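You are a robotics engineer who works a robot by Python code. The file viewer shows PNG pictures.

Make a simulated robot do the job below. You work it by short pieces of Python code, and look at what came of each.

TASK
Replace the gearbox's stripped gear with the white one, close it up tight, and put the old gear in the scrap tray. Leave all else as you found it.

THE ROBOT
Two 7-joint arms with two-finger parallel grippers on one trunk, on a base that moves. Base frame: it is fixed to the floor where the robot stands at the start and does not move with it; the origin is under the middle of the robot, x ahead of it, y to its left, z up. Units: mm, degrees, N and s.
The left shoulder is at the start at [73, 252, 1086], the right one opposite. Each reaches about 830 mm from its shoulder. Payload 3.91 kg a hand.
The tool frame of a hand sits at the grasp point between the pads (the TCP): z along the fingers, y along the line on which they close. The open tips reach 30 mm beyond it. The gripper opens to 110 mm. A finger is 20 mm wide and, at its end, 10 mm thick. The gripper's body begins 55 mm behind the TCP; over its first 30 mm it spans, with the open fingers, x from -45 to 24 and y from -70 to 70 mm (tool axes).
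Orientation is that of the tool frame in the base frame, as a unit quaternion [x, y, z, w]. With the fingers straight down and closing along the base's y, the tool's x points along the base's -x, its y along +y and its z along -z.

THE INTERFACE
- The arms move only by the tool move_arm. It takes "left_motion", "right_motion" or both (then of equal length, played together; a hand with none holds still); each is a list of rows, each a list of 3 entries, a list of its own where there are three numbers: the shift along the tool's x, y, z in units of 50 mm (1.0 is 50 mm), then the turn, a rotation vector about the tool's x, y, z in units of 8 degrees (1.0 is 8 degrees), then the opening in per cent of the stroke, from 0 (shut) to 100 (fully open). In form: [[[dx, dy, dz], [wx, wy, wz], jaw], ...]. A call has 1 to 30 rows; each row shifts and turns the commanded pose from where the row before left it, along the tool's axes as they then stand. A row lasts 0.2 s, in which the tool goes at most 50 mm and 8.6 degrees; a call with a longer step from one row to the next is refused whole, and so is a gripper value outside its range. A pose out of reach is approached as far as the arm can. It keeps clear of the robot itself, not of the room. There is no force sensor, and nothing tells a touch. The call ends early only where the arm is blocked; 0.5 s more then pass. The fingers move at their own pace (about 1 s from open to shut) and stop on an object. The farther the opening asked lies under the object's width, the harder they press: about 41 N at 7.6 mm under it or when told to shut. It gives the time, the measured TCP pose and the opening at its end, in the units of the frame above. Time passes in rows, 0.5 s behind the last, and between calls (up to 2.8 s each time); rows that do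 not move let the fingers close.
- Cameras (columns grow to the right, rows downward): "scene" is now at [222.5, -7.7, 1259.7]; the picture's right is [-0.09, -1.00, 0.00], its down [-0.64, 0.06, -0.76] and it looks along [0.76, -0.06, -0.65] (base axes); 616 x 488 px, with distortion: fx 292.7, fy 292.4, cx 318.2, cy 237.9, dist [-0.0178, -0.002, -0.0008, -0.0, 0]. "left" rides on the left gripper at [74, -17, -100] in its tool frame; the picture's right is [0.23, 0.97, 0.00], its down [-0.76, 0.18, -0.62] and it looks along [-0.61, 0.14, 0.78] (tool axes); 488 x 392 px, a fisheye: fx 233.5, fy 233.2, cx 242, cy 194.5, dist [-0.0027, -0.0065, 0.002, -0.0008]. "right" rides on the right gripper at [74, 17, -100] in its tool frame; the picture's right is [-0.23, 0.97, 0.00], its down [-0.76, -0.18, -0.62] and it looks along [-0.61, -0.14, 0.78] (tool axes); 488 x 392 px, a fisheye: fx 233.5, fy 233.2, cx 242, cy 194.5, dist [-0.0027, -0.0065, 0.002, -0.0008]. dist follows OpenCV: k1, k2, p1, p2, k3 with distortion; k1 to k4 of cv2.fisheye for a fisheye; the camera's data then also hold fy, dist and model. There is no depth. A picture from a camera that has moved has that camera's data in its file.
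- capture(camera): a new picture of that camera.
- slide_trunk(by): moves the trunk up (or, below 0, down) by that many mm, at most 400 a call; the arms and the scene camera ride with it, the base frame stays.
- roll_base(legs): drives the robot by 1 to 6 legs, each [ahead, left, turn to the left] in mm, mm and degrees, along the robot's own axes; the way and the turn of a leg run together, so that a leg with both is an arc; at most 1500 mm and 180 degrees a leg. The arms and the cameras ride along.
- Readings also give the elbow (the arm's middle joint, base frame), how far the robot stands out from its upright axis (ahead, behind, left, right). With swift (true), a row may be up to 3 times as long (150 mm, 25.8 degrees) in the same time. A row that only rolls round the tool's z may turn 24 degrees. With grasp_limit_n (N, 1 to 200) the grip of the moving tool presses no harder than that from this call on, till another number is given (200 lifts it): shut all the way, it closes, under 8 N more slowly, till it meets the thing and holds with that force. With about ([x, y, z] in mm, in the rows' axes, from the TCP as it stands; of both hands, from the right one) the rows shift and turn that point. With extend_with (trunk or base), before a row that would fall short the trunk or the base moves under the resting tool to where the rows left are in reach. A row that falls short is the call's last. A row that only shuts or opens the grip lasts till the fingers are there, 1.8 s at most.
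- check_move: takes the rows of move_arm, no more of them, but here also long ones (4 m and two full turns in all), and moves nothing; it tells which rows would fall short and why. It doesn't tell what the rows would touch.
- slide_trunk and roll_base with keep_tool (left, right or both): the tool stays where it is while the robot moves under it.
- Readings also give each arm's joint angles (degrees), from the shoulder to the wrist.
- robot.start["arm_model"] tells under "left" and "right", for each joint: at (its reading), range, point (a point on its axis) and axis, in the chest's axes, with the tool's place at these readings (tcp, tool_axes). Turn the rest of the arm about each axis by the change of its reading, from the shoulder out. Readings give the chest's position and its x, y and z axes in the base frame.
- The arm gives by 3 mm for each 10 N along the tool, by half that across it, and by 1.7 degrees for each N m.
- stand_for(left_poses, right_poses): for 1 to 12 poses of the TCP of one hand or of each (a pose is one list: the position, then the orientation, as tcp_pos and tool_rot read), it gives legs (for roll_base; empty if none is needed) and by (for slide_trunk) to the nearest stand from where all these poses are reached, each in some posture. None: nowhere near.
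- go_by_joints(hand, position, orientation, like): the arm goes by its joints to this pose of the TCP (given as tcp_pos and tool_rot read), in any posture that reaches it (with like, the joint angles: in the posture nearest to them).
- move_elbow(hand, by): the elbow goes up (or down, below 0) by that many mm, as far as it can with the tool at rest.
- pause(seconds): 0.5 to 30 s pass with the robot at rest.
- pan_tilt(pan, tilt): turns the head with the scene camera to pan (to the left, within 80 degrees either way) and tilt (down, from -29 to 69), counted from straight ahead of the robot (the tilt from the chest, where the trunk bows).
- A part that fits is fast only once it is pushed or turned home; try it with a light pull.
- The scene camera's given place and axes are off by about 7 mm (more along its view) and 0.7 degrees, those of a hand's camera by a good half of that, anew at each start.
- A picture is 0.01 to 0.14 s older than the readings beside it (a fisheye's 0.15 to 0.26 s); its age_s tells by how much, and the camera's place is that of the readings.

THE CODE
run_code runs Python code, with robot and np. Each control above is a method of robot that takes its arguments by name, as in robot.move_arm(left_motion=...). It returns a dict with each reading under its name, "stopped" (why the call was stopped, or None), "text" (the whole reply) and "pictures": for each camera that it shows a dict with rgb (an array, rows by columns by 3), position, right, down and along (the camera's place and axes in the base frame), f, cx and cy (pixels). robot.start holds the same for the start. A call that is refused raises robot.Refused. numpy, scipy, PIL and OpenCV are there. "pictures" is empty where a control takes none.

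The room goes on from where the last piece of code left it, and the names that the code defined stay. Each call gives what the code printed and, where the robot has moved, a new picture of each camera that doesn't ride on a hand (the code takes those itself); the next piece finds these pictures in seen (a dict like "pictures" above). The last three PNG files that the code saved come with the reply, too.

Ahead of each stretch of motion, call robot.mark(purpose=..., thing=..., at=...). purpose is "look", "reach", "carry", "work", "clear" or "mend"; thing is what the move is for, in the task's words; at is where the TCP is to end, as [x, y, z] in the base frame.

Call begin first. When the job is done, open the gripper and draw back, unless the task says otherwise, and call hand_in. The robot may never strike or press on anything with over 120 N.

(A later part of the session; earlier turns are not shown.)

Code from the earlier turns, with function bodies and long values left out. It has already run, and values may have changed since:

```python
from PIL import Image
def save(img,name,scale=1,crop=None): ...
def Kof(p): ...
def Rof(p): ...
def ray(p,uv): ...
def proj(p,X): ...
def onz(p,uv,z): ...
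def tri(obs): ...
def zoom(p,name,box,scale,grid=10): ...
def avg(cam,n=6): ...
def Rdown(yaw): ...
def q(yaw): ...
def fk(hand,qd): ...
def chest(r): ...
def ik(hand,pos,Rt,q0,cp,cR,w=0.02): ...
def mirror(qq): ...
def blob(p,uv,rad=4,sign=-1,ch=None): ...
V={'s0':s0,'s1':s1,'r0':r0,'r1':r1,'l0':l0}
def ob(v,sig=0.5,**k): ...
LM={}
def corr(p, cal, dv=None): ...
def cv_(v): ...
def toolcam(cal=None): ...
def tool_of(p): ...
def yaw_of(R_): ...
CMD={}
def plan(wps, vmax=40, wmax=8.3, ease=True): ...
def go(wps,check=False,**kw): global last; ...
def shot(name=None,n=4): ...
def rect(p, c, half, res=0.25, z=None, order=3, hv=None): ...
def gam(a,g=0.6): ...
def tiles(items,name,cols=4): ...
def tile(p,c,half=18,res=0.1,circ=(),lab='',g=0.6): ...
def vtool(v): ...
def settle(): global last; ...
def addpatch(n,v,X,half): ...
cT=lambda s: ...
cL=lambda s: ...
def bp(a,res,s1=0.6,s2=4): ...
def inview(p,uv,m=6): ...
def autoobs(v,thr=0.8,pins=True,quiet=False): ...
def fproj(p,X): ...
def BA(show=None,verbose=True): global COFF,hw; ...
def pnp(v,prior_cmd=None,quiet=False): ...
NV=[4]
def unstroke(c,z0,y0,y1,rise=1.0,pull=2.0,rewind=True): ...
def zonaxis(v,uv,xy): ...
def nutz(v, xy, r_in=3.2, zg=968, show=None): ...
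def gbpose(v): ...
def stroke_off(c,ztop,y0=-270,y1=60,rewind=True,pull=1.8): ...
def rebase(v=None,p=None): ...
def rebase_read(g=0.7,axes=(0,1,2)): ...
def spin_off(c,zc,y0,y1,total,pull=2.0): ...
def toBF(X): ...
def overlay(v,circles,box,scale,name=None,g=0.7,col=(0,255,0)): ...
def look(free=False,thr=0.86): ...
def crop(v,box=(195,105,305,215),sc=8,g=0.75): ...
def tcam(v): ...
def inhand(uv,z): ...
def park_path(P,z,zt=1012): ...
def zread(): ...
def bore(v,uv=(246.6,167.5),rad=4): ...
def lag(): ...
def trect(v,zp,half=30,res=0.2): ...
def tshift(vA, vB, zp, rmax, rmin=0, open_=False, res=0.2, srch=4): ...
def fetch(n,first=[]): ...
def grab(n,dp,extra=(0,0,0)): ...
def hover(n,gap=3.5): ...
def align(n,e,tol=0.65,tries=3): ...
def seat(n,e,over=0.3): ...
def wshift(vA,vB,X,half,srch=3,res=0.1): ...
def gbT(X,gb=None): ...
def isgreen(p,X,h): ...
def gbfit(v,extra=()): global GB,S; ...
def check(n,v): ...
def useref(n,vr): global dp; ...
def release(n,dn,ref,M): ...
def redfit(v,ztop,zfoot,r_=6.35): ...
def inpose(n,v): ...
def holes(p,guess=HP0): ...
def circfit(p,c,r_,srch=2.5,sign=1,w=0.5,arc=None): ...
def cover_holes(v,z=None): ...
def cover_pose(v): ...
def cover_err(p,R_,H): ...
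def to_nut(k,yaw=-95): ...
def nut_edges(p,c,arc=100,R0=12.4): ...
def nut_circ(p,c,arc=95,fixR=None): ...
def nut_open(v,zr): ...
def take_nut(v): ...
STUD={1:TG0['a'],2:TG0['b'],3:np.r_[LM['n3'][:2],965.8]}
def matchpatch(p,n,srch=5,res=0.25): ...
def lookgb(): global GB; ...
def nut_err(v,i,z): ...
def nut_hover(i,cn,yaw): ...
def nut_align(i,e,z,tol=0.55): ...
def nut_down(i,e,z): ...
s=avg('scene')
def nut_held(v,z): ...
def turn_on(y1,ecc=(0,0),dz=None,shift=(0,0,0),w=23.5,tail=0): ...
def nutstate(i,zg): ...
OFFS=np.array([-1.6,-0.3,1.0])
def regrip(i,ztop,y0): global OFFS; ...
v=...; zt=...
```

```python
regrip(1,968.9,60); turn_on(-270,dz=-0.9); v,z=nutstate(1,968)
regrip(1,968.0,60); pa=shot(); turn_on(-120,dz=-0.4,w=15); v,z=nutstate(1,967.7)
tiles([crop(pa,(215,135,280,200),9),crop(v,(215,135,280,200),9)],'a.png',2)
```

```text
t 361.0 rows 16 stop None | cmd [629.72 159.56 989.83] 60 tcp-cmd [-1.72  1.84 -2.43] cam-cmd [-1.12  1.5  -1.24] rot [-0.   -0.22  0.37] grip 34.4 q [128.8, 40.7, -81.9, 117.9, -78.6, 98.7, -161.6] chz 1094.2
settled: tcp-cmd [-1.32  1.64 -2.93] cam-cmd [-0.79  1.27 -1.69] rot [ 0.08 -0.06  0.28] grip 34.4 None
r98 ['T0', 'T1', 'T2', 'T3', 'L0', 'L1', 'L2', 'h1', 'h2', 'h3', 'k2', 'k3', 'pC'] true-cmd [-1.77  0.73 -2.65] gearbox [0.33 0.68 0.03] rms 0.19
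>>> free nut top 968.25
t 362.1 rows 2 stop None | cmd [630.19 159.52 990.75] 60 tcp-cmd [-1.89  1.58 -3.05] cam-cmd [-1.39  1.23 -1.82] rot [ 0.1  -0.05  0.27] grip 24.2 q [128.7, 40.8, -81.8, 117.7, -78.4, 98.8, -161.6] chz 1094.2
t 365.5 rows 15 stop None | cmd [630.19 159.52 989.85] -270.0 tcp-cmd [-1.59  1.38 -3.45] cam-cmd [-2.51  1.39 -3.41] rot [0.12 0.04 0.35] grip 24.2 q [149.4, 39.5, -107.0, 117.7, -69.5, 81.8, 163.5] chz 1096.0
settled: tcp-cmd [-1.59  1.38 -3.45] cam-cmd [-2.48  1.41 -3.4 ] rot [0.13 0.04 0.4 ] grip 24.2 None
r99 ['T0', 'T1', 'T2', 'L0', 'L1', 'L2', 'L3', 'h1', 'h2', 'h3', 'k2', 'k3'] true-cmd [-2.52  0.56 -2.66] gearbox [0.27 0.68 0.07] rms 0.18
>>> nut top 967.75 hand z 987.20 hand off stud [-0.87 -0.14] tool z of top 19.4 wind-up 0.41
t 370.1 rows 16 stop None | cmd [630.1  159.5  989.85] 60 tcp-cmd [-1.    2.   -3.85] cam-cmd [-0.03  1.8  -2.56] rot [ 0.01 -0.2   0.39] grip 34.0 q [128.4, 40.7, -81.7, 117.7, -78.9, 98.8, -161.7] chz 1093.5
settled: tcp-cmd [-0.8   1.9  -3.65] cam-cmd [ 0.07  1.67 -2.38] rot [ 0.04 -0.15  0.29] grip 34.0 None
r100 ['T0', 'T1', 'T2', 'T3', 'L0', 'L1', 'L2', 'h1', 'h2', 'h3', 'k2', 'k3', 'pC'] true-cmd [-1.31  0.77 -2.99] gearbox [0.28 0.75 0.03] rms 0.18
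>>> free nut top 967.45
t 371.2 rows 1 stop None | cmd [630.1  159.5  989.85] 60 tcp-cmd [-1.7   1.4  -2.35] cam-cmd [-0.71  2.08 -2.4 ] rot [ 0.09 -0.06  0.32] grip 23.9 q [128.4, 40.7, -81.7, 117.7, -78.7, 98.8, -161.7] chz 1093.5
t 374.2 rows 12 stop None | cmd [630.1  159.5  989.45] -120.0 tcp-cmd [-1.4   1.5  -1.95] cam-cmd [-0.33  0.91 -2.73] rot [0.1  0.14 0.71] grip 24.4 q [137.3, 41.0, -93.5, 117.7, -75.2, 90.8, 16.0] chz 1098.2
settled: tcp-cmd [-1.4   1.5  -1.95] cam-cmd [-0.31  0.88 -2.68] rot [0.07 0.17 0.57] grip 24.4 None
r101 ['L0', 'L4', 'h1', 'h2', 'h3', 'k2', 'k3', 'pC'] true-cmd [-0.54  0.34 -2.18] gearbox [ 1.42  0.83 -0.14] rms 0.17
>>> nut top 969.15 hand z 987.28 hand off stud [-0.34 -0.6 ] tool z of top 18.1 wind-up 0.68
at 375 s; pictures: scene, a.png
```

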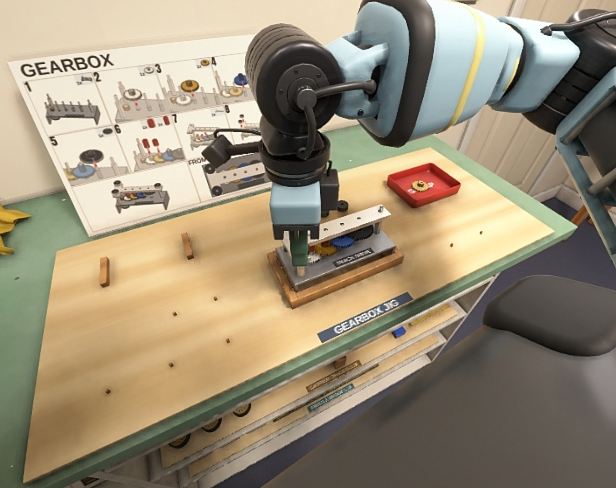

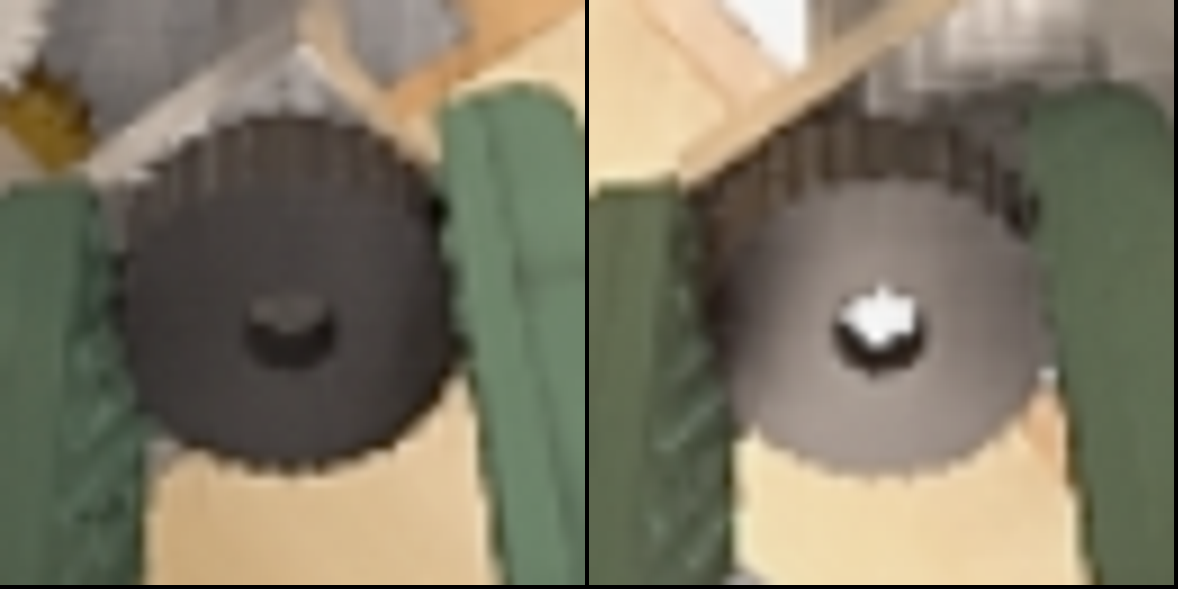

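```python
ims=[crop(v,(215,135,280,200),6)]
for k in range(2):
    go([dict(yaw=CMD['yaw']-15,n=2,ease=False)]); v,z=nutstate(1,967.7); ims.append(crop(v,(215,135,280,200),6))
tiles(ims,'a.png',3)
def knurl(v,i):
    # phase of the knurl in the base frame, from the outline of the top face
    p=cv_(v); c,R_,n=nut_circ(p,np.r_[gbT(STUD[i])[:2],967.7],45,12.8); th,r_=nut_edges(p,c,50); r_=r_-np.polyval(np.polyfit(th-th.mean(),r_,2),th-th.mean())
    return {N:(round(float(abs((r_*np.exp(-1j*N*th)).mean())),3),round(float(-np.degrees(np.angle((r_*np.exp(-1j*N*th)).mean()))/N),1)) for N in(30,32,36,40)}
for x in('r101','r102','r103'): print(x,knurl(x,1))
```

```text
t 375.4 rows 2 stop None | cmd [630.1  159.5  989.45] -135.0 tcp-cmd [-1.3   1.9  -2.15] cam-cmd [ 0.59  0.88 -1.95] rot [0.08 0.23 0.53] grip 24.5 q [137.8, 40.9, -94.0, 117.6, -74.9, 90.3, 31.1] chz 1098.2
settled: tcp-cmd [-1.3   1.8  -2.15] cam-cmd [ 0.07  0.2  -3.27] rot [0.18 0.19 0.41] grip 24.4 None
r102 ['L0', 'L3', 'h1', 'h2', 'h3', 'k2', 'k3', 'pB', 'pC', 'pE'] true-cmd [-0.5   0.42 -2.26] gearbox [ 1.22  0.91 -0.15] rms 0.22
>>> nut top 969.25 hand z 987.19 hand off stud [-0.12 -0.62] tool z of top 17.9 wind-up 0.47
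t 376.7 rows 2 stop None | cmd [630.1  159.5  989.45] -150.0 tcp-cmd [-1.7   1.5  -2.25] cam-cmd [-1.56  0.42 -2.27] rot [ 0.25 -0.01  0.87] grip 24.4 q [138.3, 41.0, -94.7, 117.8, -74.9, 89.8, 45.7] chz 1098.2
settled: tcp-cmd [-1.7   1.5  -2.25] cam-cmd [-1.76  0.44 -3.02] rot [ 0.24 -0.06  0.68] grip 24.4 None
r103 ['L2', 'h1', 'h2', 'h3', 'k2', 'k3', 'pA', 'pB', 'pC', 'pD', 'pE'] true-cmd [-1.23  0.14 -2.41] gearbox [ 1.04  0.96 -0.16] rms 0.16
>>> nut top 969.75 hand z 987.04 hand off stud [-0.69 -0.94] tool z of top 17.3 wind-up 0.79
r101 {30: (0.087, -4.2), 32: (0.036, -0.7), 36: (0.015, -2.2), 40: (0.016, 3.4)}
r102 {30: (0.095, 5.9), 32: (0.078, -2.7), 36: (0.013, -3.2), 40: (0.014, 2.9)}
r103 {30: (0.067, -5.1), 32: (0.064, 5.4), 36: (0.111, -4.2), 40: (0.029, -4.2)}
at 377 s; pictures: scene, a.png
```

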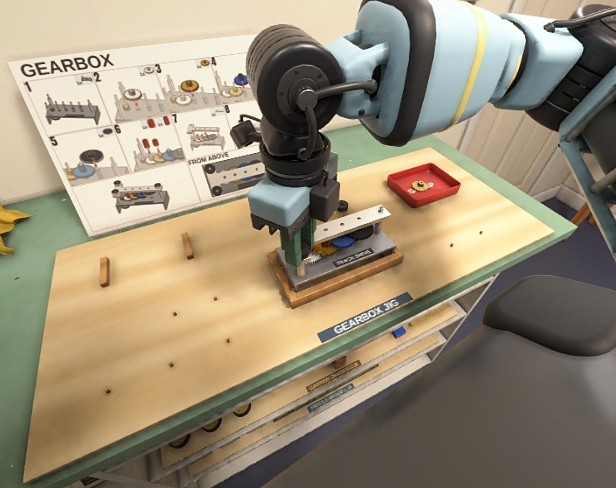

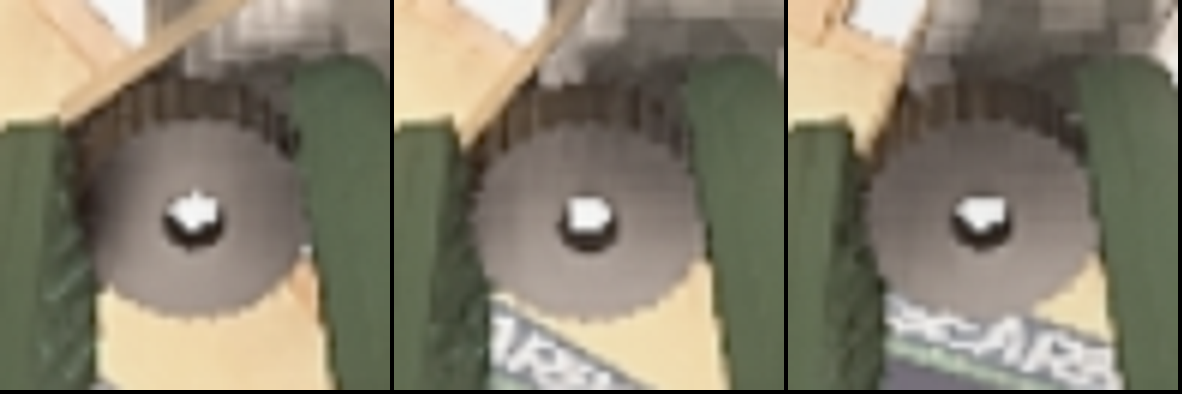

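```python
robot.mark(purpose='reach',thing='second cover nut',at=[765.7,38.5,902.6])
CMD['p']=CMD['p']+np.array([-1.2,0.3,-2.4]); OFFS=np.zeros(3)
go([dict(jaw=42,n=1)])
v=to_nut('k2'); print(vtool(v)[0], vtool(v)[0]-CMD['p'])
save(V[v]['rgb'],'a.png') if False else None
```

```text
t 377.7 rows 1 stop None | cmd [628.9  159.8  987.05] -150.0 tcp-cmd [ 1.5   1.8  -0.75] cam-cmd [ 0.81 -0.16 -1.22] rot [ 0.16 -0.    0.09] grip 42.4 q [138.3, 41.1, -94.7, 117.7, -74.9, 89.8, 46.3] chz 1098.2
t 381.2 rows 15 stop None | cmd [765.74  38.51 902.6 ] -95 tcp-cmd [ 0.26  0.89 -0.7 ] cam-cmd [ 0.02 -0.8   0.02] rot [0.09 0.1  0.18] grip 42.4 q [125.1, 45.6, -96.1, 89.5, -86.7, 87.0, -41.2] chz 1098.5
settled: tcp-cmd [ 0.36  0.69 -0.5 ] cam-cmd [ 0.14 -0.97  0.2 ] rot [0.1  0.09 0.17] grip 42.4 None
['k3']
r104 n 1 true [765.91  38.32 902.04] true-cmd [ 0.17 -0.19 -0.56] sd [0.39 0.75 0.77] rot [ 0.01 -0.   -0.  ] rms 0.17 {}
[765.91  38.32 902.04] [ 0.17 -0.19 -0.56]
at 382 s; pictures: scene
```

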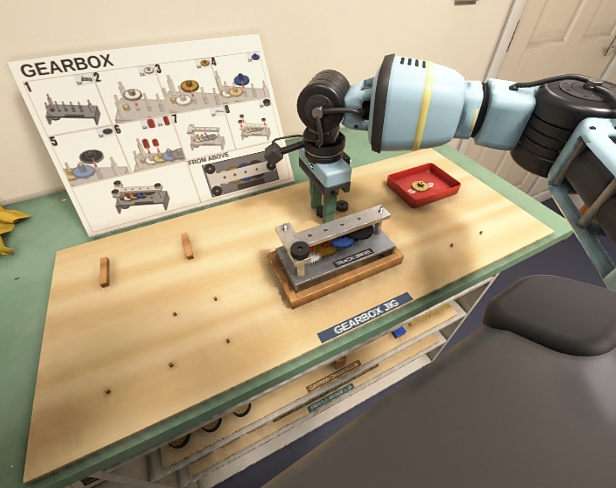

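```python
save(V[v]['rgb'],'a.png',2); c=nut_open(v,vtool(v)[0][2]-882.6)
```

```text
z by size 19.39 by reading 19.44 nut in tool [-0.09 -0.89 19.42]
at 382 s; pictures: a.png
```

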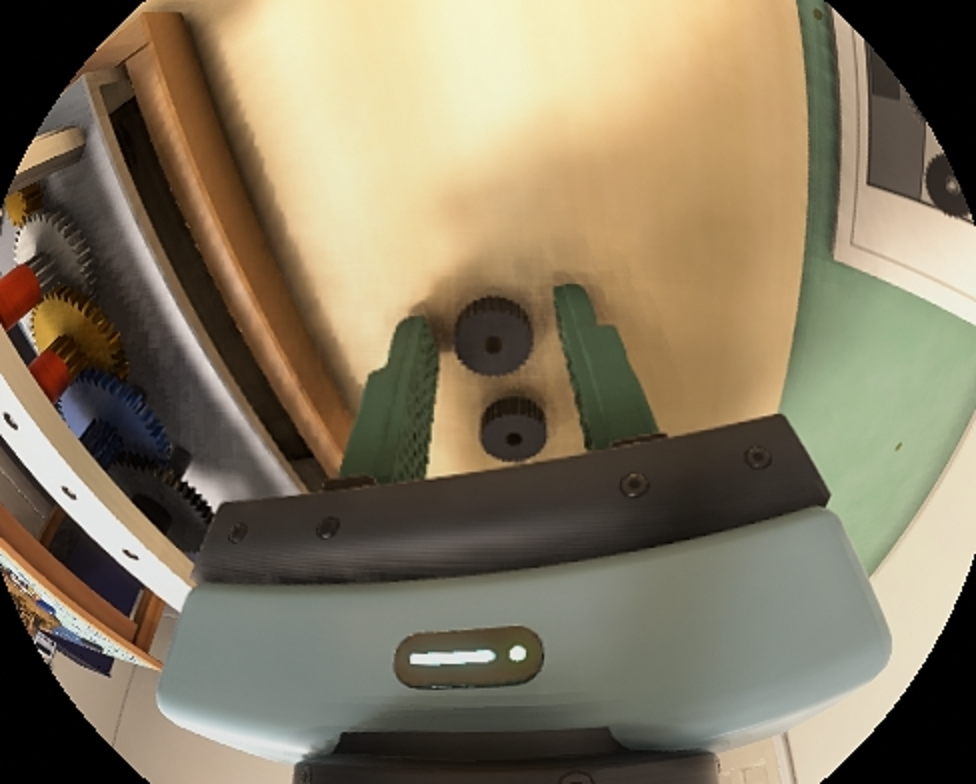

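```python
cn=take_nut(v)
if 22<last['right_grip_width']<27:
    robot.mark(purpose='carry',thing='second cover nut',at=[684.8,156.0,990.0])
    v,e=nut_hover(2,cn,50); print(e); save(V[v]['rgb'],'a.png',2)
```

```text
z by size 19.39 by reading 19.44 nut in tool [-0.09 -0.89 19.42]
t 382.6 rows 2 stop None | cmd [765.3   38.45 902.6 ] -95 tcp-cmd [-1.1   0.75 -0.5 ] cam-cmd [ 1.02 -0.04  0.13] rot [-0.01  0.05  0.23] grip 23.8 q [125.1, 45.7, -96.1, 89.7, -86.7, 87.1, -41.1] chz 1098.5
settled: tcp-cmd [-1.1   0.85 -0.6 ] cam-cmd [ 1.1  -0.05 -0.06] rot [-0.01  0.07  0.24] grip 23.8 None
['k3']
r105 n 1 true [765.51  38.71 902.42] true-cmd [ 0.22  0.26 -0.18] sd [0.4  0.68 0.69] rot [ 0.    0.   -0.01] rms 0.14 {}
held [-0.13 -0.47 19.32]
t 386.9 rows 17 stop None | cmd [ 684.94  155.93 1001.62] 50 tcp-cmd [1.66 3.17 1.08] cam-cmd [0.21 2.83 1.06] rot [0.11 0.01 0.18] grip 23.8 q [130.7, 37.2, -83.8, 104.5, -79.2, 99.6, -161.1] chz 1093.5
settled: tcp-cmd [1.66 3.27 1.28] cam-cmd [0.24 2.96 1.29] rot [ 0.14 -0.    0.16] grip 23.8 None
r106 ['T0', 'T1', 'L0', 'h1', 'h2', 'h3', 'k3', 'pA', 'pB', 'pC', 'pD', 'pE'] true-cmd [-0.02  2.27  0.27] gearbox [ 0.34  0.9  -0.03] rms 0.16
nut in tool [-0.09 -0.39 19.32] off stud [1.14 2.  ] top z 982.57
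[  1.14   2.   982.57]
at 387 s; pictures: scene, a.png
```

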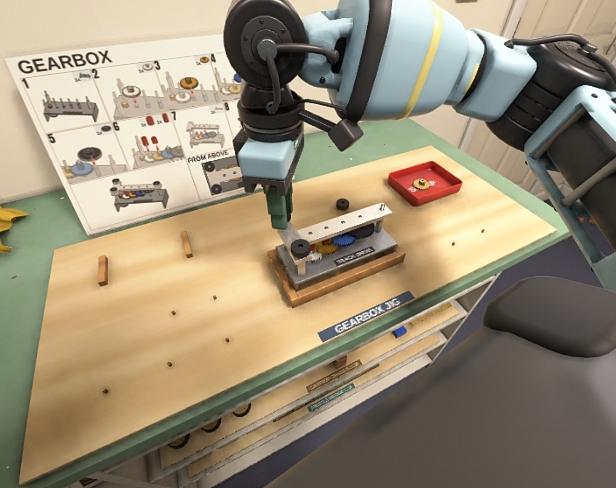

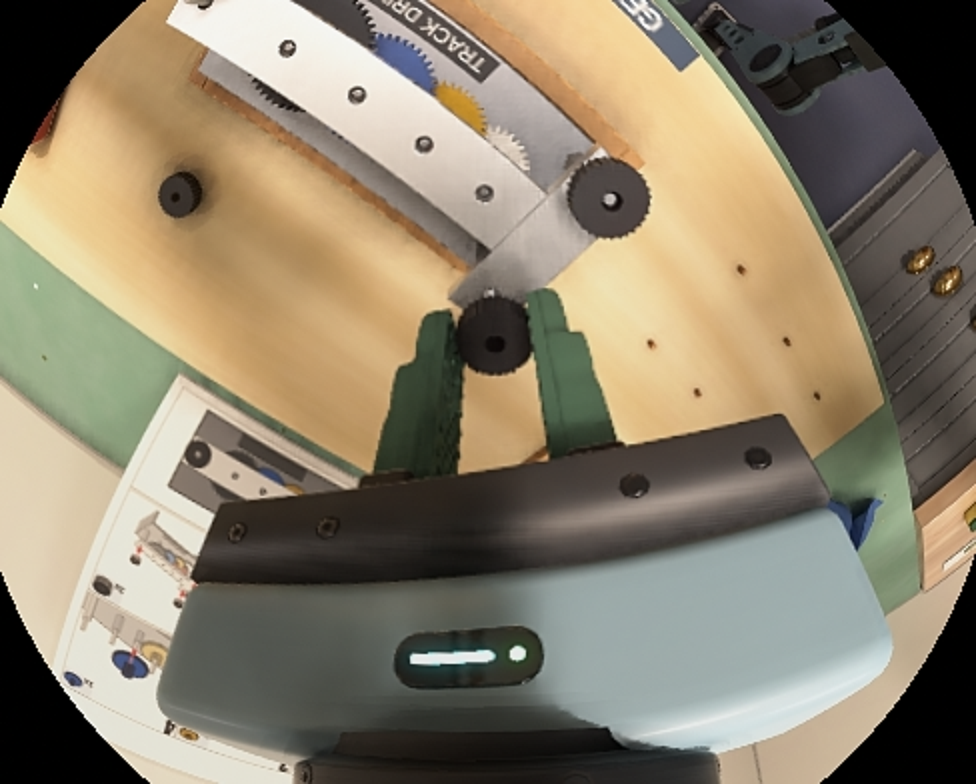

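```python
e=nut_align(2,e,cn[2]); print(e)
if np.hypot(e[0],e[1])<0.6:
    v,e=nut_down(2,e,cn[2]); print(e); save(V[v]['rgb'],'a.png',2)
```

```text
t 388.1 rows 2 stop None | cmd [ 683.97  154.23 1000.26] 50 tcp-cmd [ 1.23  2.07 -0.36] cam-cmd [0.43 1.8  0.64] rot [ 0.21  0.07 -0.02] grip 23.8 q [130.6, 37.7, -83.8, 104.9, -79.2, 99.6, -161.2] chz 1093.5
settled: tcp-cmd [ 1.23  2.07 -0.46] cam-cmd [0.4  1.79 0.52] rot [ 0.21  0.09 -0.03] grip 23.8 None
r107 ['T0', 'T1', 'L0', 'h1', 'h2', 'h3', 'k3', 'pA', 'pB', 'pC', 'pD', 'pE'] true-cmd [0.19 1.22 0.48] gearbox [ 0.18  0.88 -0.01] rms 0.21
nut in tool [-0.09 -0.38 19.32] off stud [ 0.53 -0.73] top z 981.41
t 389.4 rows 2 stop None | cmd [ 683.52  154.85 1000.05] 50 tcp-cmd [ 1.28  2.15 -0.15] cam-cmd [0.96 2.48 0.22] rot [0.15 0.05 0.19] grip 23.8 q [130.5, 37.7, -83.8, 105.1, -79.3, 99.5, -161.0] chz 1093.5
settled: tcp-cmd [1.28 2.25 0.05] cam-cmd [0.95 2.59 0.32] rot [0.15 0.05 0.19] grip 23.8 None
r108 ['T0', 'T1', 'L0', 'h1', 'h2', 'h3', 'k3', 'pA', 'pB', 'pC', 'pD', 'pE'] true-cmd [-0.13  1.43  0.32] gearbox [0.26 0.96 0.06] rms 0.16
nut in tool [-0.09 -0.38 19.32] off stud [-0.25 -0.03] top z 981.05
[ -0.25  -0.03 981.05]
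t 391.4 rows 6 stop None | cmd [683.67 154.86 989.5 ] 50 tcp-cmd [0.93 1.94 3.5 ] cam-cmd [0.48 1.3  2.56] rot [-0.05 -0.    0.07] grip 23.8 q [129.7, 37.8, -84.2, 105.4, -80.1, 99.0, -161.0] chz 1095.0
settled: tcp-cmd [0.93 1.84 3.5 ] cam-cmd [0.46 1.25 2.57] rot [-0.01  0.02  0.06] grip 23.8 None
r109 ['T0', 'T1', 'L0', 'h1', 'h2', 'h3', 'k3', 'pA', 'pB', 'pC', 'pD', 'pE'] true-cmd [-0.5   0.4   2.82] gearbox [0.4  1.04 0.18] rms 0.17
nut in tool [-0.06 -0.35 19.32] off stud [-0.53 -1.24] top z 973.0
[ -0.53  -1.24 973.  ]
at 392 s; pictures: scene, a.png
```

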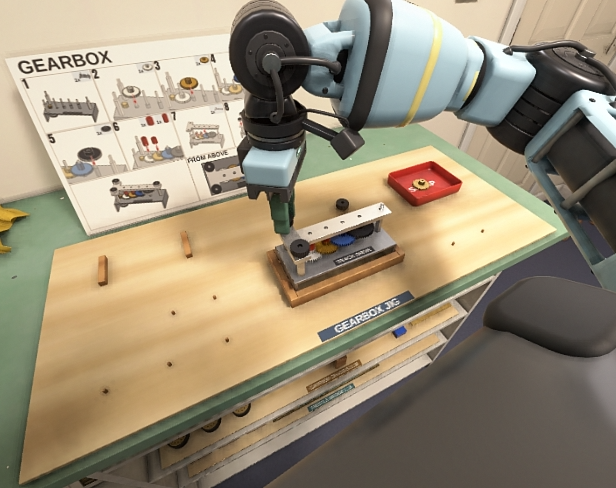

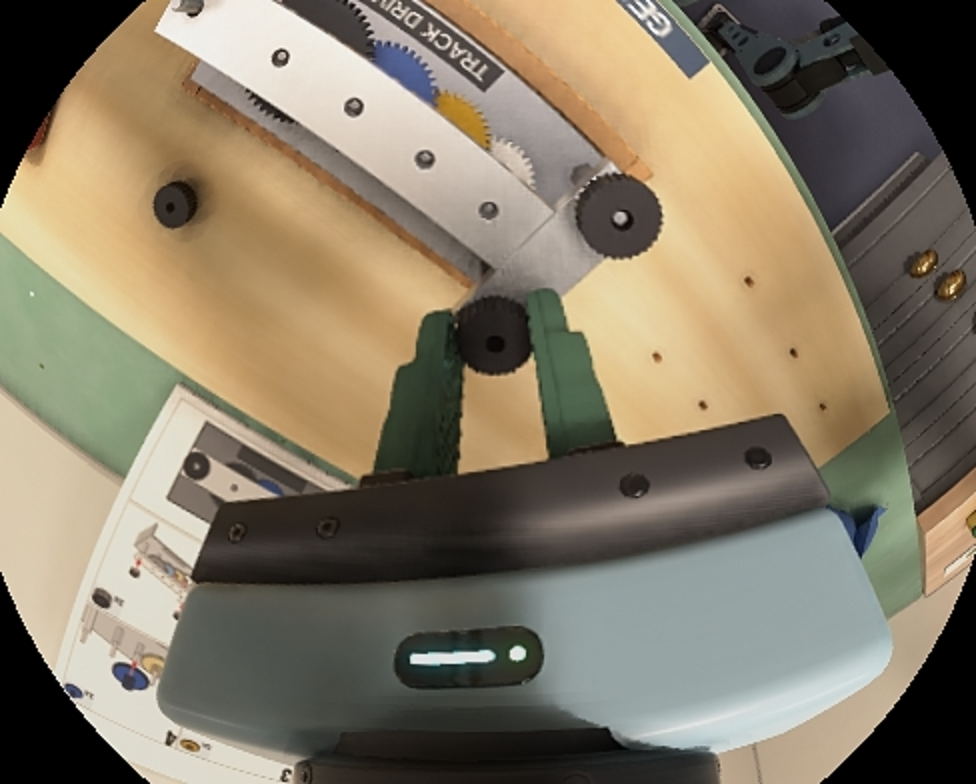

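```python
robot.mark(purpose='work',thing='second cover nut',at=[684.1,156.0,990.5])
turn_on(-274,(cn[0],0.3),shift=(0.3,0.5,1.2)); v,z=nutstate(2,971); save(V[v]['rgb'],'a.png',2)
```

```text
t 395.3 rows 14 stop None | cmd [684.11 155.51 989.62] -274.0 tcp-cmd [0.99 0.99 1.18] cam-cmd [-1.03 -0.24  1.78] rot [-0.13  0.1   0.05] grip 23.8 q [147.3, 36.3, -107.4, 105.4, -69.8, 83.8, 159.0] chz 1095.4
settled: tcp-cmd [0.99 1.09 1.18] cam-cmd [-0.12 -0.17  2.12] rot [-0.09 -0.15  0.08] grip 23.8 None
r110 ['T0', 'T1', 'L0', 'L1', 'L2', 'L3', 'h1', 'h2', 'h3', 'pC'] true-cmd [-1.09 -0.6   2.11] gearbox [0.19 0.93 0.15] rms 0.14
>>> nut top 970.30 hand z 991.73 hand off stud [-0.81 -1.28] tool z of top 21.4 wind-up 0.07
at 396 s; pictures: scene, a.png
```

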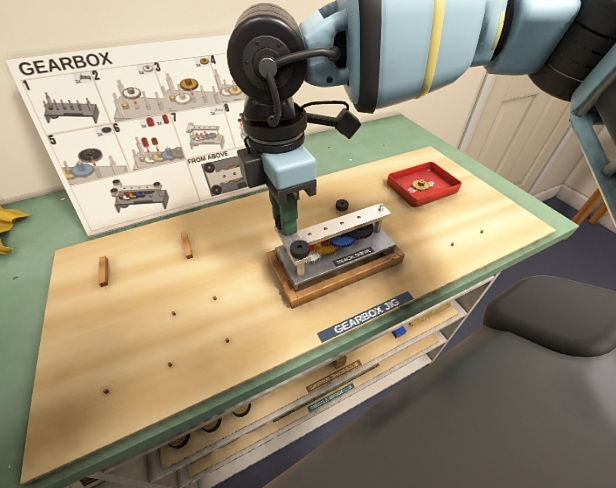

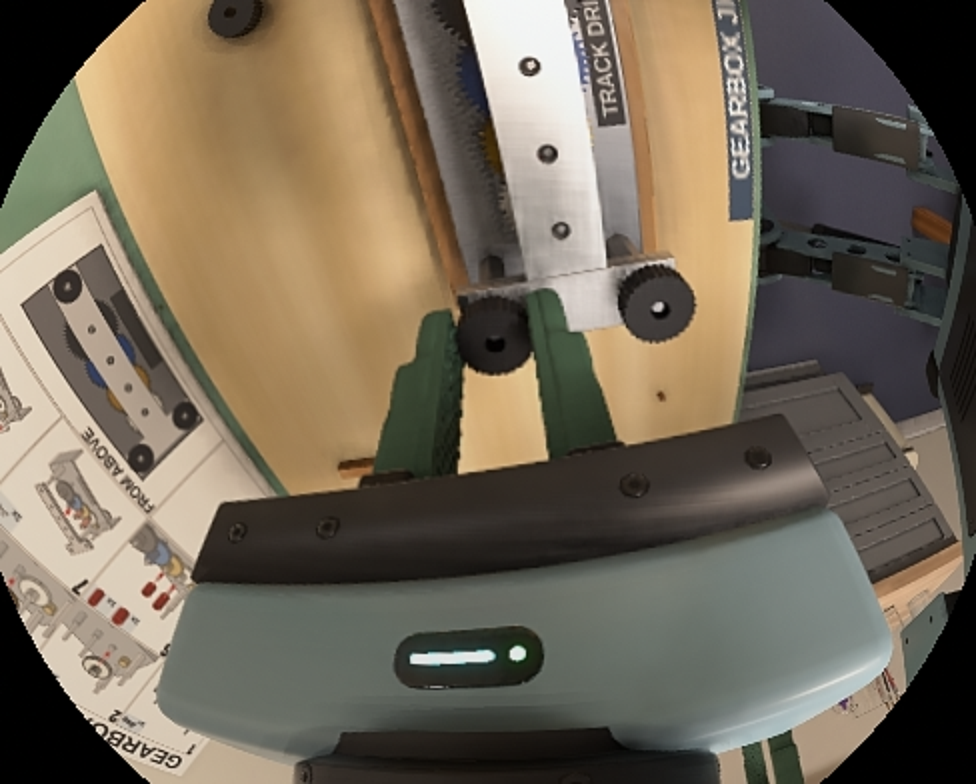

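```python
print(nut_held(v,19.32)); print('nut1',nutz(v,gbT(STUD[1]),zg=967.7)-1.0)
print(nut_circ(tcam(v),inhand((247.5,171.5),19.32))[:2])
for w in ['r105','r106','r109','r110']: print(w,nut_circ(tcam(w),inhand((247.5,171.5),19.32))[:2])
for w in ['r106','r107','r108','r109','r110']: print(w, nut_circ(cv_(w),np.r_[gbT(STUD[1])[:2],967.7],45,12.8)[:2], gbT(STUD[1]))
```

```text
[ 0.   -0.36 19.32]
nut1 967.7999999999936
(array([-0.34, -0.38, 19.32]), 12.478185877769418)
r105 (array([-0.91, -0.45, 19.32]), 12.227402505469954)
r106 (array([-0.75, -0.42, 19.32]), 12.192943320766402)
r109 (array([-0.72, -0.4 , 19.32]), 12.180998390051911)
r110 (array([-0.34, -0.38, 19.32]), 12.478185877769418)
r106 (array([628.33, 160.52, 967.7 ]), 12.8) [628.38 160.45 966.93]
r107 (array([628.27, 160.38, 967.7 ]), 12.8) [628.38 160.45 966.93]
r108 (array([628.22, 160.43, 967.7 ]), 12.8) [628.38 160.45 966.93]
r109 (array([628.23, 160.46, 967.7 ]), 12.8) [628.38 160.45 966.93]
r110 (array([627.66, 160.65, 967.7 ]), 12.8) [628.38 160.45 966.93]
at 396 s; pictures: none, as the robot has not moved
```

```python
OFFS=np.array([-0.7,-0.2,1.5])
z=regrip(2,971.0,50); vr='r%d'%NV[0]; save(V[vr]['rgb'],'a.png',2)
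print(nut_circ(cv_(vr),np.r_[gbT(STUD[2])[:2],971],45,12.8)[:2],nut_circ(cv_(vr),np.r_[gbT(STUD[2])[:2],971])[:2],gbT(STUD[2]))
```

```text
t 399.5 rows 15 stop None | cmd [684.53 156.38 989.1 ] 50 tcp-cmd [0.07 1.52 0.  ] cam-cmd [0.48 1.   0.7 ] rot [ 0.09 -0.31  0.42] grip 33.9 q [128.9, 37.8, -84.1, 105.8, -81.0, 98.5, -161.1] chz 1095.3
settled: tcp-cmd [-0.03  1.42  0.  ] cam-cmd [-0.52  1.37  0.75] rot [ 0.02 -0.32  0.32] grip 33.9 None
r111 ['T0', 'T1', 'L0', 'h1', 'h2', 'h3', 'k3', 'pA', 'pB', 'pC', 'pD', 'pE'] true-cmd [-0.7   0.64  0.29] gearbox [0.38 1.13 0.28] rms 0.18
>>> free nut top 970.55
t 401.0 rows 2 stop None | cmd [684.58 156.07 989.95] 50 tcp-cmd [ 0.12  1.53 -0.75] cam-cmd [-0.4   1.51 -0.05] rot [-0.01 -0.29  0.3 ] grip 24.6 q [128.9, 37.8, -84.1, 105.8, -81.0, 98.5, -160.8] chz 1095.5
(array([684.1 , 155.92, 971.  ]), 12.8) (array([684.12, 156.02, 971.  ]), 12.705695225463346) [683.88 156.46 966.73]
at 401 s; pictures: scene, a.png
```

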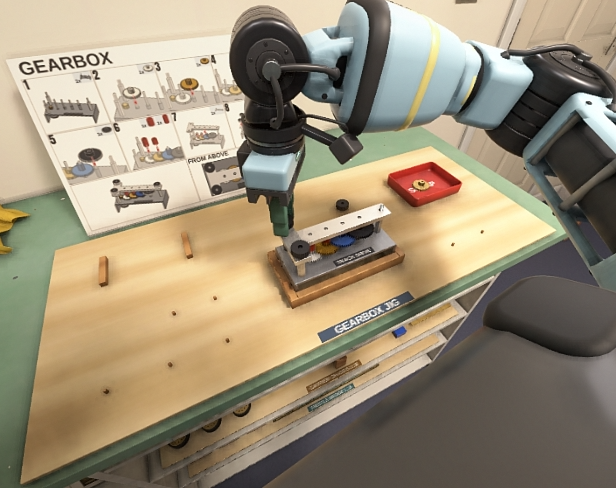

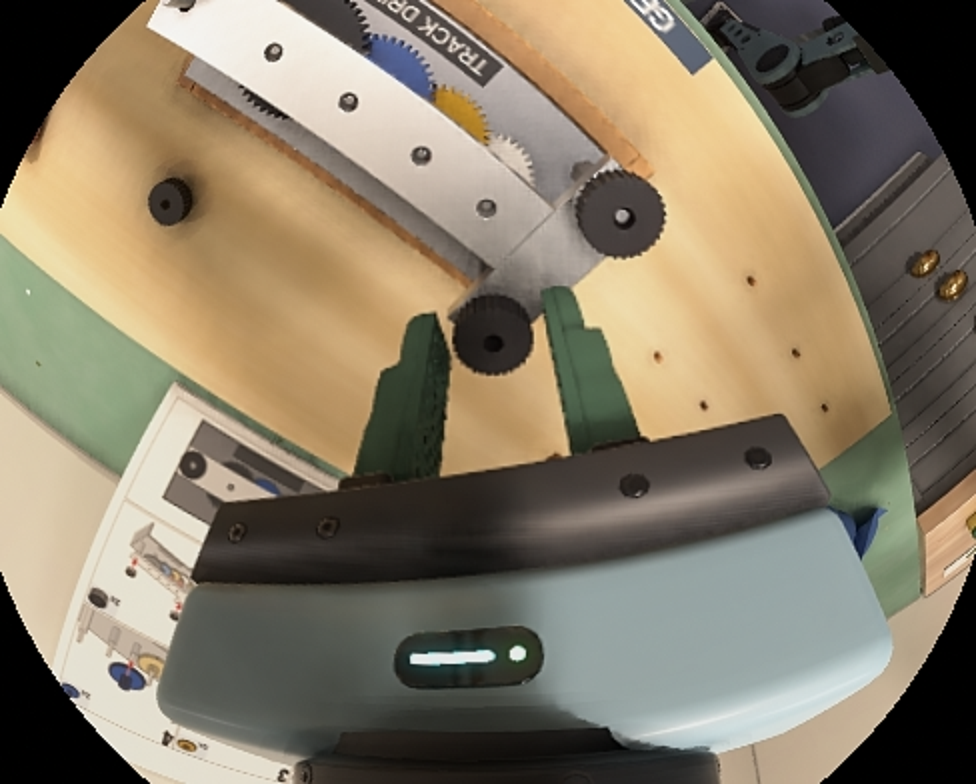

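```python
turn_on(-276,dz=-0.95); v,z=nutstate(2,970)
z=regrip(2,969.8,50)
```

```text
t 404.3 rows 14 stop None | cmd [684.58 156.07 989.  ] -276.0 tcp-cmd [ 0.22  2.33 -1.7 ] cam-cmd [ 0.22  0.25 -0.2 ] rot [ 0.15  0.23 -0.03] grip 24.6 q [146.8, 36.1, -107.6, 105.3, -69.9, 83.3, 161.2] chz 1097.3
settled: tcp-cmd [ 0.22  2.33 -1.7 ] cam-cmd [ 0.26  0.24 -0.2 ] rot [ 0.16  0.22 -0.06] grip 24.6 None
r112 ['T0', 'T1', 'L0', 'L1', 'L2', 'L3', 'h1', 'h2', 'h3', 'k3', 'pC'] true-cmd [-0.92  0.4  -0.23] gearbox [0.49 0.82 0.23] rms 0.14
>>> nut top 969.20 hand z 988.77 hand off stud [-0.39  0.35] tool z of top 19.6 wind-up -0.06
t 409.1 rows 15 stop None | cmd [684.74 155.73 988.75] 50 tcp-cmd [ 0.56  0.47 -0.65] cam-cmd [ 0.49  0.28 -0.21] rot [ 0.17  0.19 -0.06] grip 34.3 q [128.4, 37.8, -84.1, 105.4, -81.0, 98.5, -161.0] chz 1096.6
settled: tcp-cmd [ 0.56  0.47 -0.65] cam-cmd [ 0.59  0.26 -0.22] rot [ 0.18  0.2  -0.09] grip 34.3 None
r113 ['T0', 'T1', 'L0', 'h1', 'h2', 'h3', 'k3', 'pA', 'pB', 'pC', 'pD', 'pE'] true-cmd [-0.11  0.35 -0.35] gearbox [0.54 0.9  0.29] rms 0.18
>>> free nut top 969.60
t 410.7 rows 2 stop None | cmd [684.32 155.87 989.45] 50 tcp-cmd [ 1.08  1.43 -0.55] cam-cmd [0.17 1.69 0.11] rot [0.11 0.03 0.47] grip 24.4 q [128.4, 37.8, -84.0, 105.5, -81.0, 98.6, -161.3] chz 1096.6
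at 411 s; pictures: scene
```

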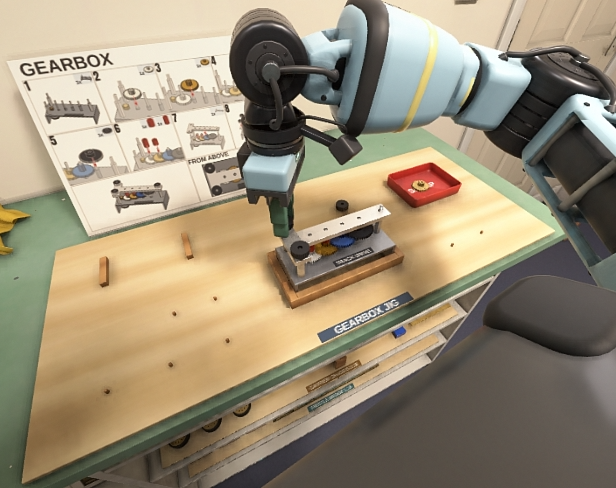

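```python
turn_on(-276,dz=-0.95); v,z=nutstate(2,969)
z=regrip(2,968.8,50)
turn_on(-276,dz=-0.95); v,z=nutstate(2,968); print(knurl(v,2)); save(V[v]['rgb'],'a.png',2)
```

```text
t 413.9 rows 14 stop None | cmd [684.32 155.87 988.5 ] -276.0 tcp-cmd [ 0.88  1.53 -0.  ] cam-cmd [ 1.21  2.35 -0.36] rot [0.01 0.18 0.32] grip 24.4 q [146.2, 36.5, -106.4, 105.5, -70.4, 84.1, 161.1] chz 1095.7
settled: tcp-cmd [ 0.88  1.53 -0.  ] cam-cmd [ 1.26  2.36 -0.36] rot [0.01 0.18 0.35] grip 24.4 None
r114 ['T0', 'T1', 'L0', 'L1', 'L2', 'L3', 'h1', 'h2', 'h3', 'k3', 'pC'] true-cmd [-0.74  0.83 -0.16] gearbox [0.52 1.09 0.27] rms 0.17
>>> nut top 968.10 hand z 988.35 hand off stud [-0.46  0.29] tool z of top 20.2 wind-up 0.31
t 418.1 rows 15 stop None | cmd [684.32 156.04 988.45] 50 tcp-cmd [1.38 1.96 0.35] cam-cmd [-0.26  2.11  1.08] rot [0.06 0.2  0.35] grip 34.2 q [129.3, 37.6, -84.6, 105.2, -80.4, 98.4, -161.2] chz 1095.3
settled: tcp-cmd [ 1.48  1.86 -0.15] cam-cmd [ 0.4   2.01 -0.8 ] rot [0.07 0.2  0.05] grip 34.2 None
r115 ['T0', 'T1', 'L0', 'h1', 'h2', 'h3', 'k3', 'pA', 'pB', 'pC', 'pD', 'pE'] true-cmd [ 0.25  1.21 -0.03] gearbox [0.51 1.13 0.31] rms 0.19
>>> free nut top 968.15
t 419.2 rows 1 stop None | cmd [684.32 156.04 988.45] 50 tcp-cmd [ 1.58  1.66 -0.15] cam-cmd [ 0.52  1.88 -0.91] rot [0.06 0.2  0.03] grip 24.0 q [129.3, 37.6, -84.7, 105.3, -80.5, 98.4, -161.0] chz 1095.3
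t 422.7 rows 14 stop None | cmd [684.32 156.04 987.5 ] -276.0 tcp-cmd [ 1.38  2.16 -0.4 ] cam-cmd [0.39 2.54 0.42] rot [0.11 0.28 0.27] grip 24.0 q [146.2, 36.3, -106.6, 105.3, -70.3, 84.0, 161.1] chz 1095.8
settled: tcp-cmd [ 1.48  2.16 -0.4 ] cam-cmd [0.44 2.47 0.43] rot [0.13 0.3  0.28] grip 24.0 None
r116 ['T0', 'T1', 'L0', 'L1', 'L2', 'L3', 'h1', 'h2', 'h3', 'k3', 'pC'] true-cmd [-0.69  1.03  0.24] gearbox [0.49 0.94 0.25] rms 0.15
>>> nut top 967.40 hand z 987.74 hand off stud [-0.4   0.82] tool z of top 20.3 wind-up 0.30
{30: (0.077, 1.2), 32: (0.053, -5.4), 36: (0.005, 4.5), 40: (0.008, 1.2)}
at 423 s; pictures: scene, a.png
```

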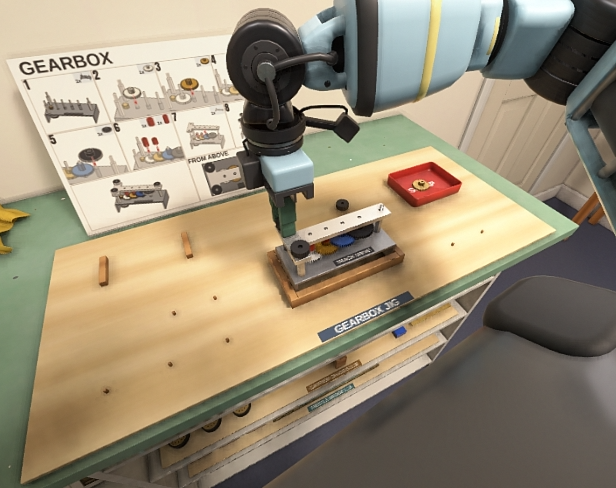

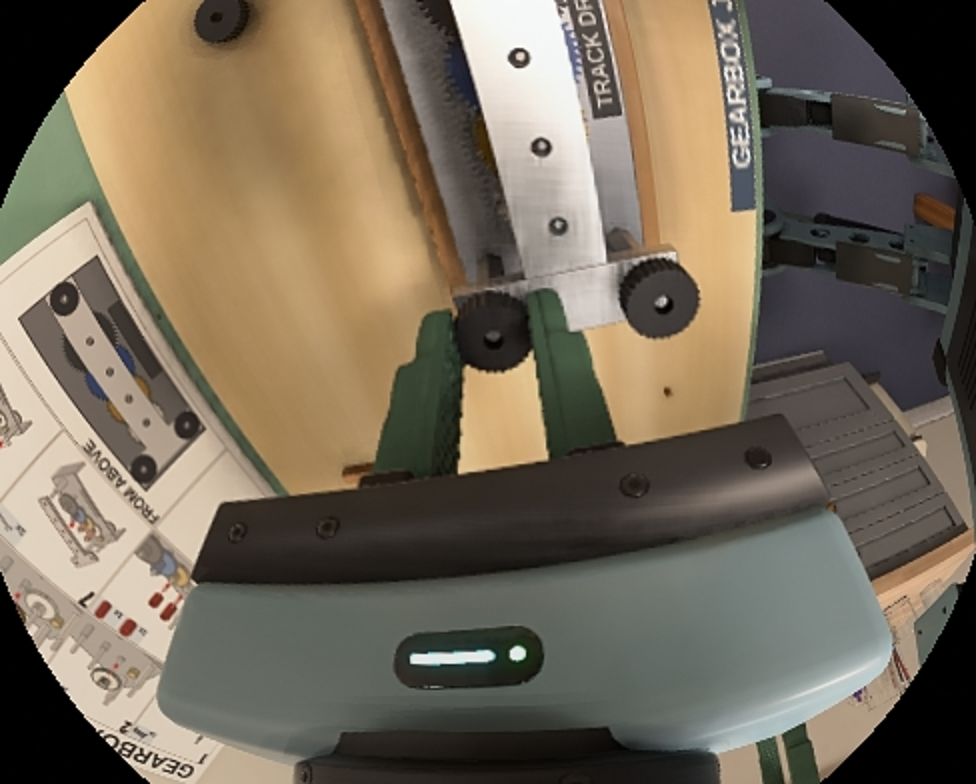

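```python
z=regrip(2,968.0,50); vr='r%d'%NV[0]; print('free',knurl(vr,2))
turn_on(-155,dz=-0.4,w=15); v,z=nutstate(2,968); print(knurl(v,2)); save(V[v]['rgb'],'a.png',2)
```

```text
t 427.0 rows 15 stop None | cmd [683.94 155.3  987.64] 50 tcp-cmd [ 1.56  2.5  -0.44] cam-cmd [ 0.24  2.71 -1.79] rot [ 0.08 -0.07  0.56] grip 34.0 q [129.0, 37.9, -84.6, 105.7, -80.9, 98.1, -161.4] chz 1095.9
settled: tcp-cmd [ 1.56  2.4  -0.54] cam-cmd [ 0.33  2.67 -1.81] rot [ 0.09 -0.05  0.4 ] grip 34.0 None
r117 ['T0', 'T1', 'L0', 'h1', 'h2', 'h3', 'k3', 'pB', 'pC', 'pD', 'pE'] true-cmd [ 0.36  1.21 -1.  ] gearbox [0.53 1.12 0.31] rms 0.16
>>> free nut top 967.45
t 428.2 rows 2 stop None | cmd [683.72 155.34 988.31] 50 tcp-cmd [ 0.08  1.56 -1.11] cam-cmd [ 0.47  1.17 -0.26] rot [ 0.17 -0.01  0.41] grip 24.1 q [129.0, 38.0, -84.5, 105.8, -80.7, 98.2, -161.3] chz 1095.9
free {30: (0.078, 2.0), 32: (0.055, 3.8), 36: (0.018, 1.3), 40: (0.006, 0.4)}
t 431.5 rows 14 stop None | cmd [683.72 155.34 987.91] -155.0 tcp-cmd [ 0.28  1.96 -2.21] cam-cmd [-1.7  -1.59  0.41] rot [-0.09  0.15  0.76] grip 24.4 q [136.9, 38.0, -95.2, 105.9, -76.3, 91.3, 42.0] chz 1097.4
settled: tcp-cmd [ 0.28  1.96 -2.21] cam-cmd [-0.49 -0.55  0.16] rot [-0.09  0.11  0.57] grip 24.3 None
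r118 ['h3', 'k3', 'pA', 'pB', 'pC', 'pD', 'pE'] true-cmd [-0.47 -0.7  -0.31] gearbox [0.47 1.05 0.31] rms 0.14
>>> nut top 967.40 hand z 987.60 hand off stud [-0.7  -1.75] tool z of top 20.2 wind-up 0.64
{30: (0.054, -3.6), 32: (0.064, -2.3), 36: (0.025, 0.9), 40: (0.017, 0.0)}
at 432 s; pictures: scene, a.png
```

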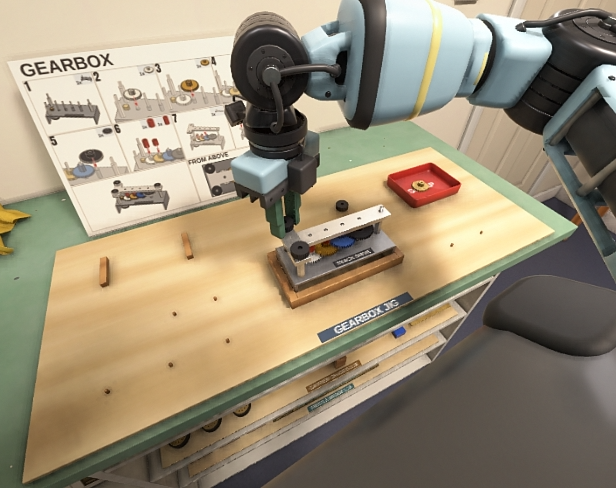

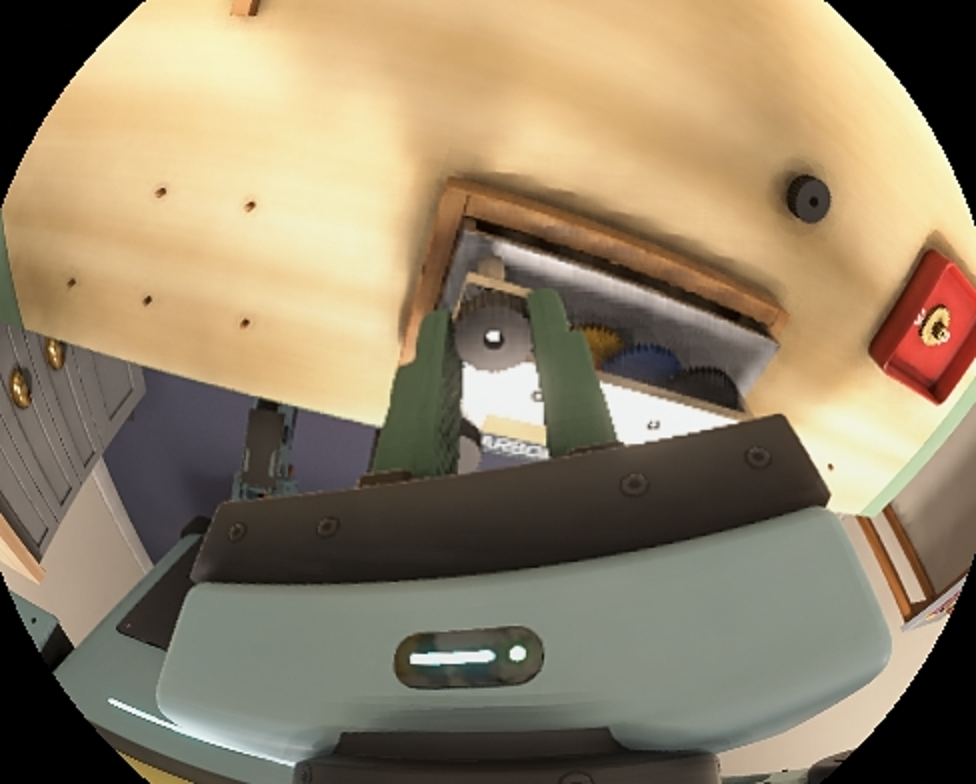

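```python
va=v
turn_on(-173,dz=0,w=9); v,z=nutstate(2,968); print(knurl(v,2))
```

```text
t 432.7 rows 2 stop None | cmd [683.72 155.34 987.91] -173.0 tcp-cmd [ 0.68  2.36 -2.31] cam-cmd [-0.1  -0.59  0.25] rot [-0.07  0.13  0.83] grip 24.2 q [140.0, 37.7, -98.0, 105.8, -74.5, 89.7, 59.4] chz 1094.6
settled: tcp-cmd [ 0.68  2.36 -2.31] cam-cmd [ 0.27 -0.24 -0.11] rot [-0.01  0.15  0.72] grip 24.2 None
r119 ['h2', 'h3', 'k3', 'pA', 'pB', 'pC', 'pD', 'pE'] true-cmd [-0.3  -0.47 -0.64] gearbox [0.73 0.88 0.31] rms 0.16
>>> nut top 967.45 hand z 987.27 hand off stud [-0.78 -1.36] tool z of top 19.8 wind-up 0.77
{30: (0.073, -3.3), 32: (0.037, -1.8), 36: (0.012, 4.7), 40: (0.022, 1.4)}
at 433 s; pictures: scene
```

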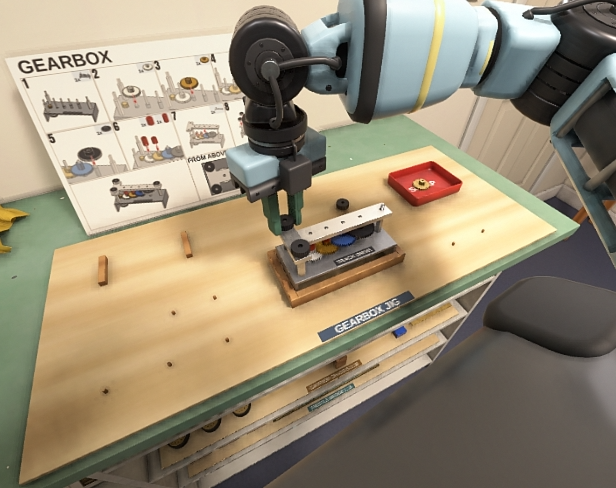

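```python
robot.mark(purpose='reach',thing='third cover nut',at=[760.6,-4.3,902.6])
CMD['p']=CMD['p']+np.array([-0.3,-0.3,-0.6]); OFFS=np.zeros(3)
go([dict(jaw=42,n=1)])
v=to_nut('k3'); print(vtool(v)[0], vtool(v)[0]-CMD['p'])
save(V[v]['rgb'],'a.png',2); c=nut_open(v,vtool(v)[0][2]-882.6)
```

```text
t 433.7 rows 1 stop None | cmd [683.42 155.04 987.31] -173.0 tcp-cmd [ 0.98  2.56 -1.71] cam-cmd [ 0.78  1.32 -0.28] rot [-0.02  0.18  0.27] grip 42.3 q [140.0, 37.7, -98.0, 105.8, -74.5, 89.7, 60.1] chz 1094.6
t 437.2 rows 15 stop None | cmd [760.6   -4.34 902.6 ] -95 tcp-cmd [1.6  2.44 0.2 ] cam-cmd [0.37 0.47 0.03] rot [0.1  0.14 0.15] grip 42.3 q [125.5, 50.5, -96.2, 89.6, -86.8, 87.7, -45.8] chz 1097.7
settled: tcp-cmd [ 1.6   2.44 -0.1 ] cam-cmd [ 0.41  0.37 -0.28] rot [0.1  0.12 0.17] grip 42.3 None
[]
r120 n 0 true [761.01  -3.96 902.32] true-cmd [ 0.41  0.37 -0.28] sd [0.9 0.9 0.9] rot [0. 0. 0.] rms 0.0 {}
[761.01  -3.96 902.32] [ 0.41  0.37 -0.28]
z by size 19.96 by reading 19.72 nut in tool [-0.91 -1.92 19.84]
at 438 s; pictures: scene, a.png
```

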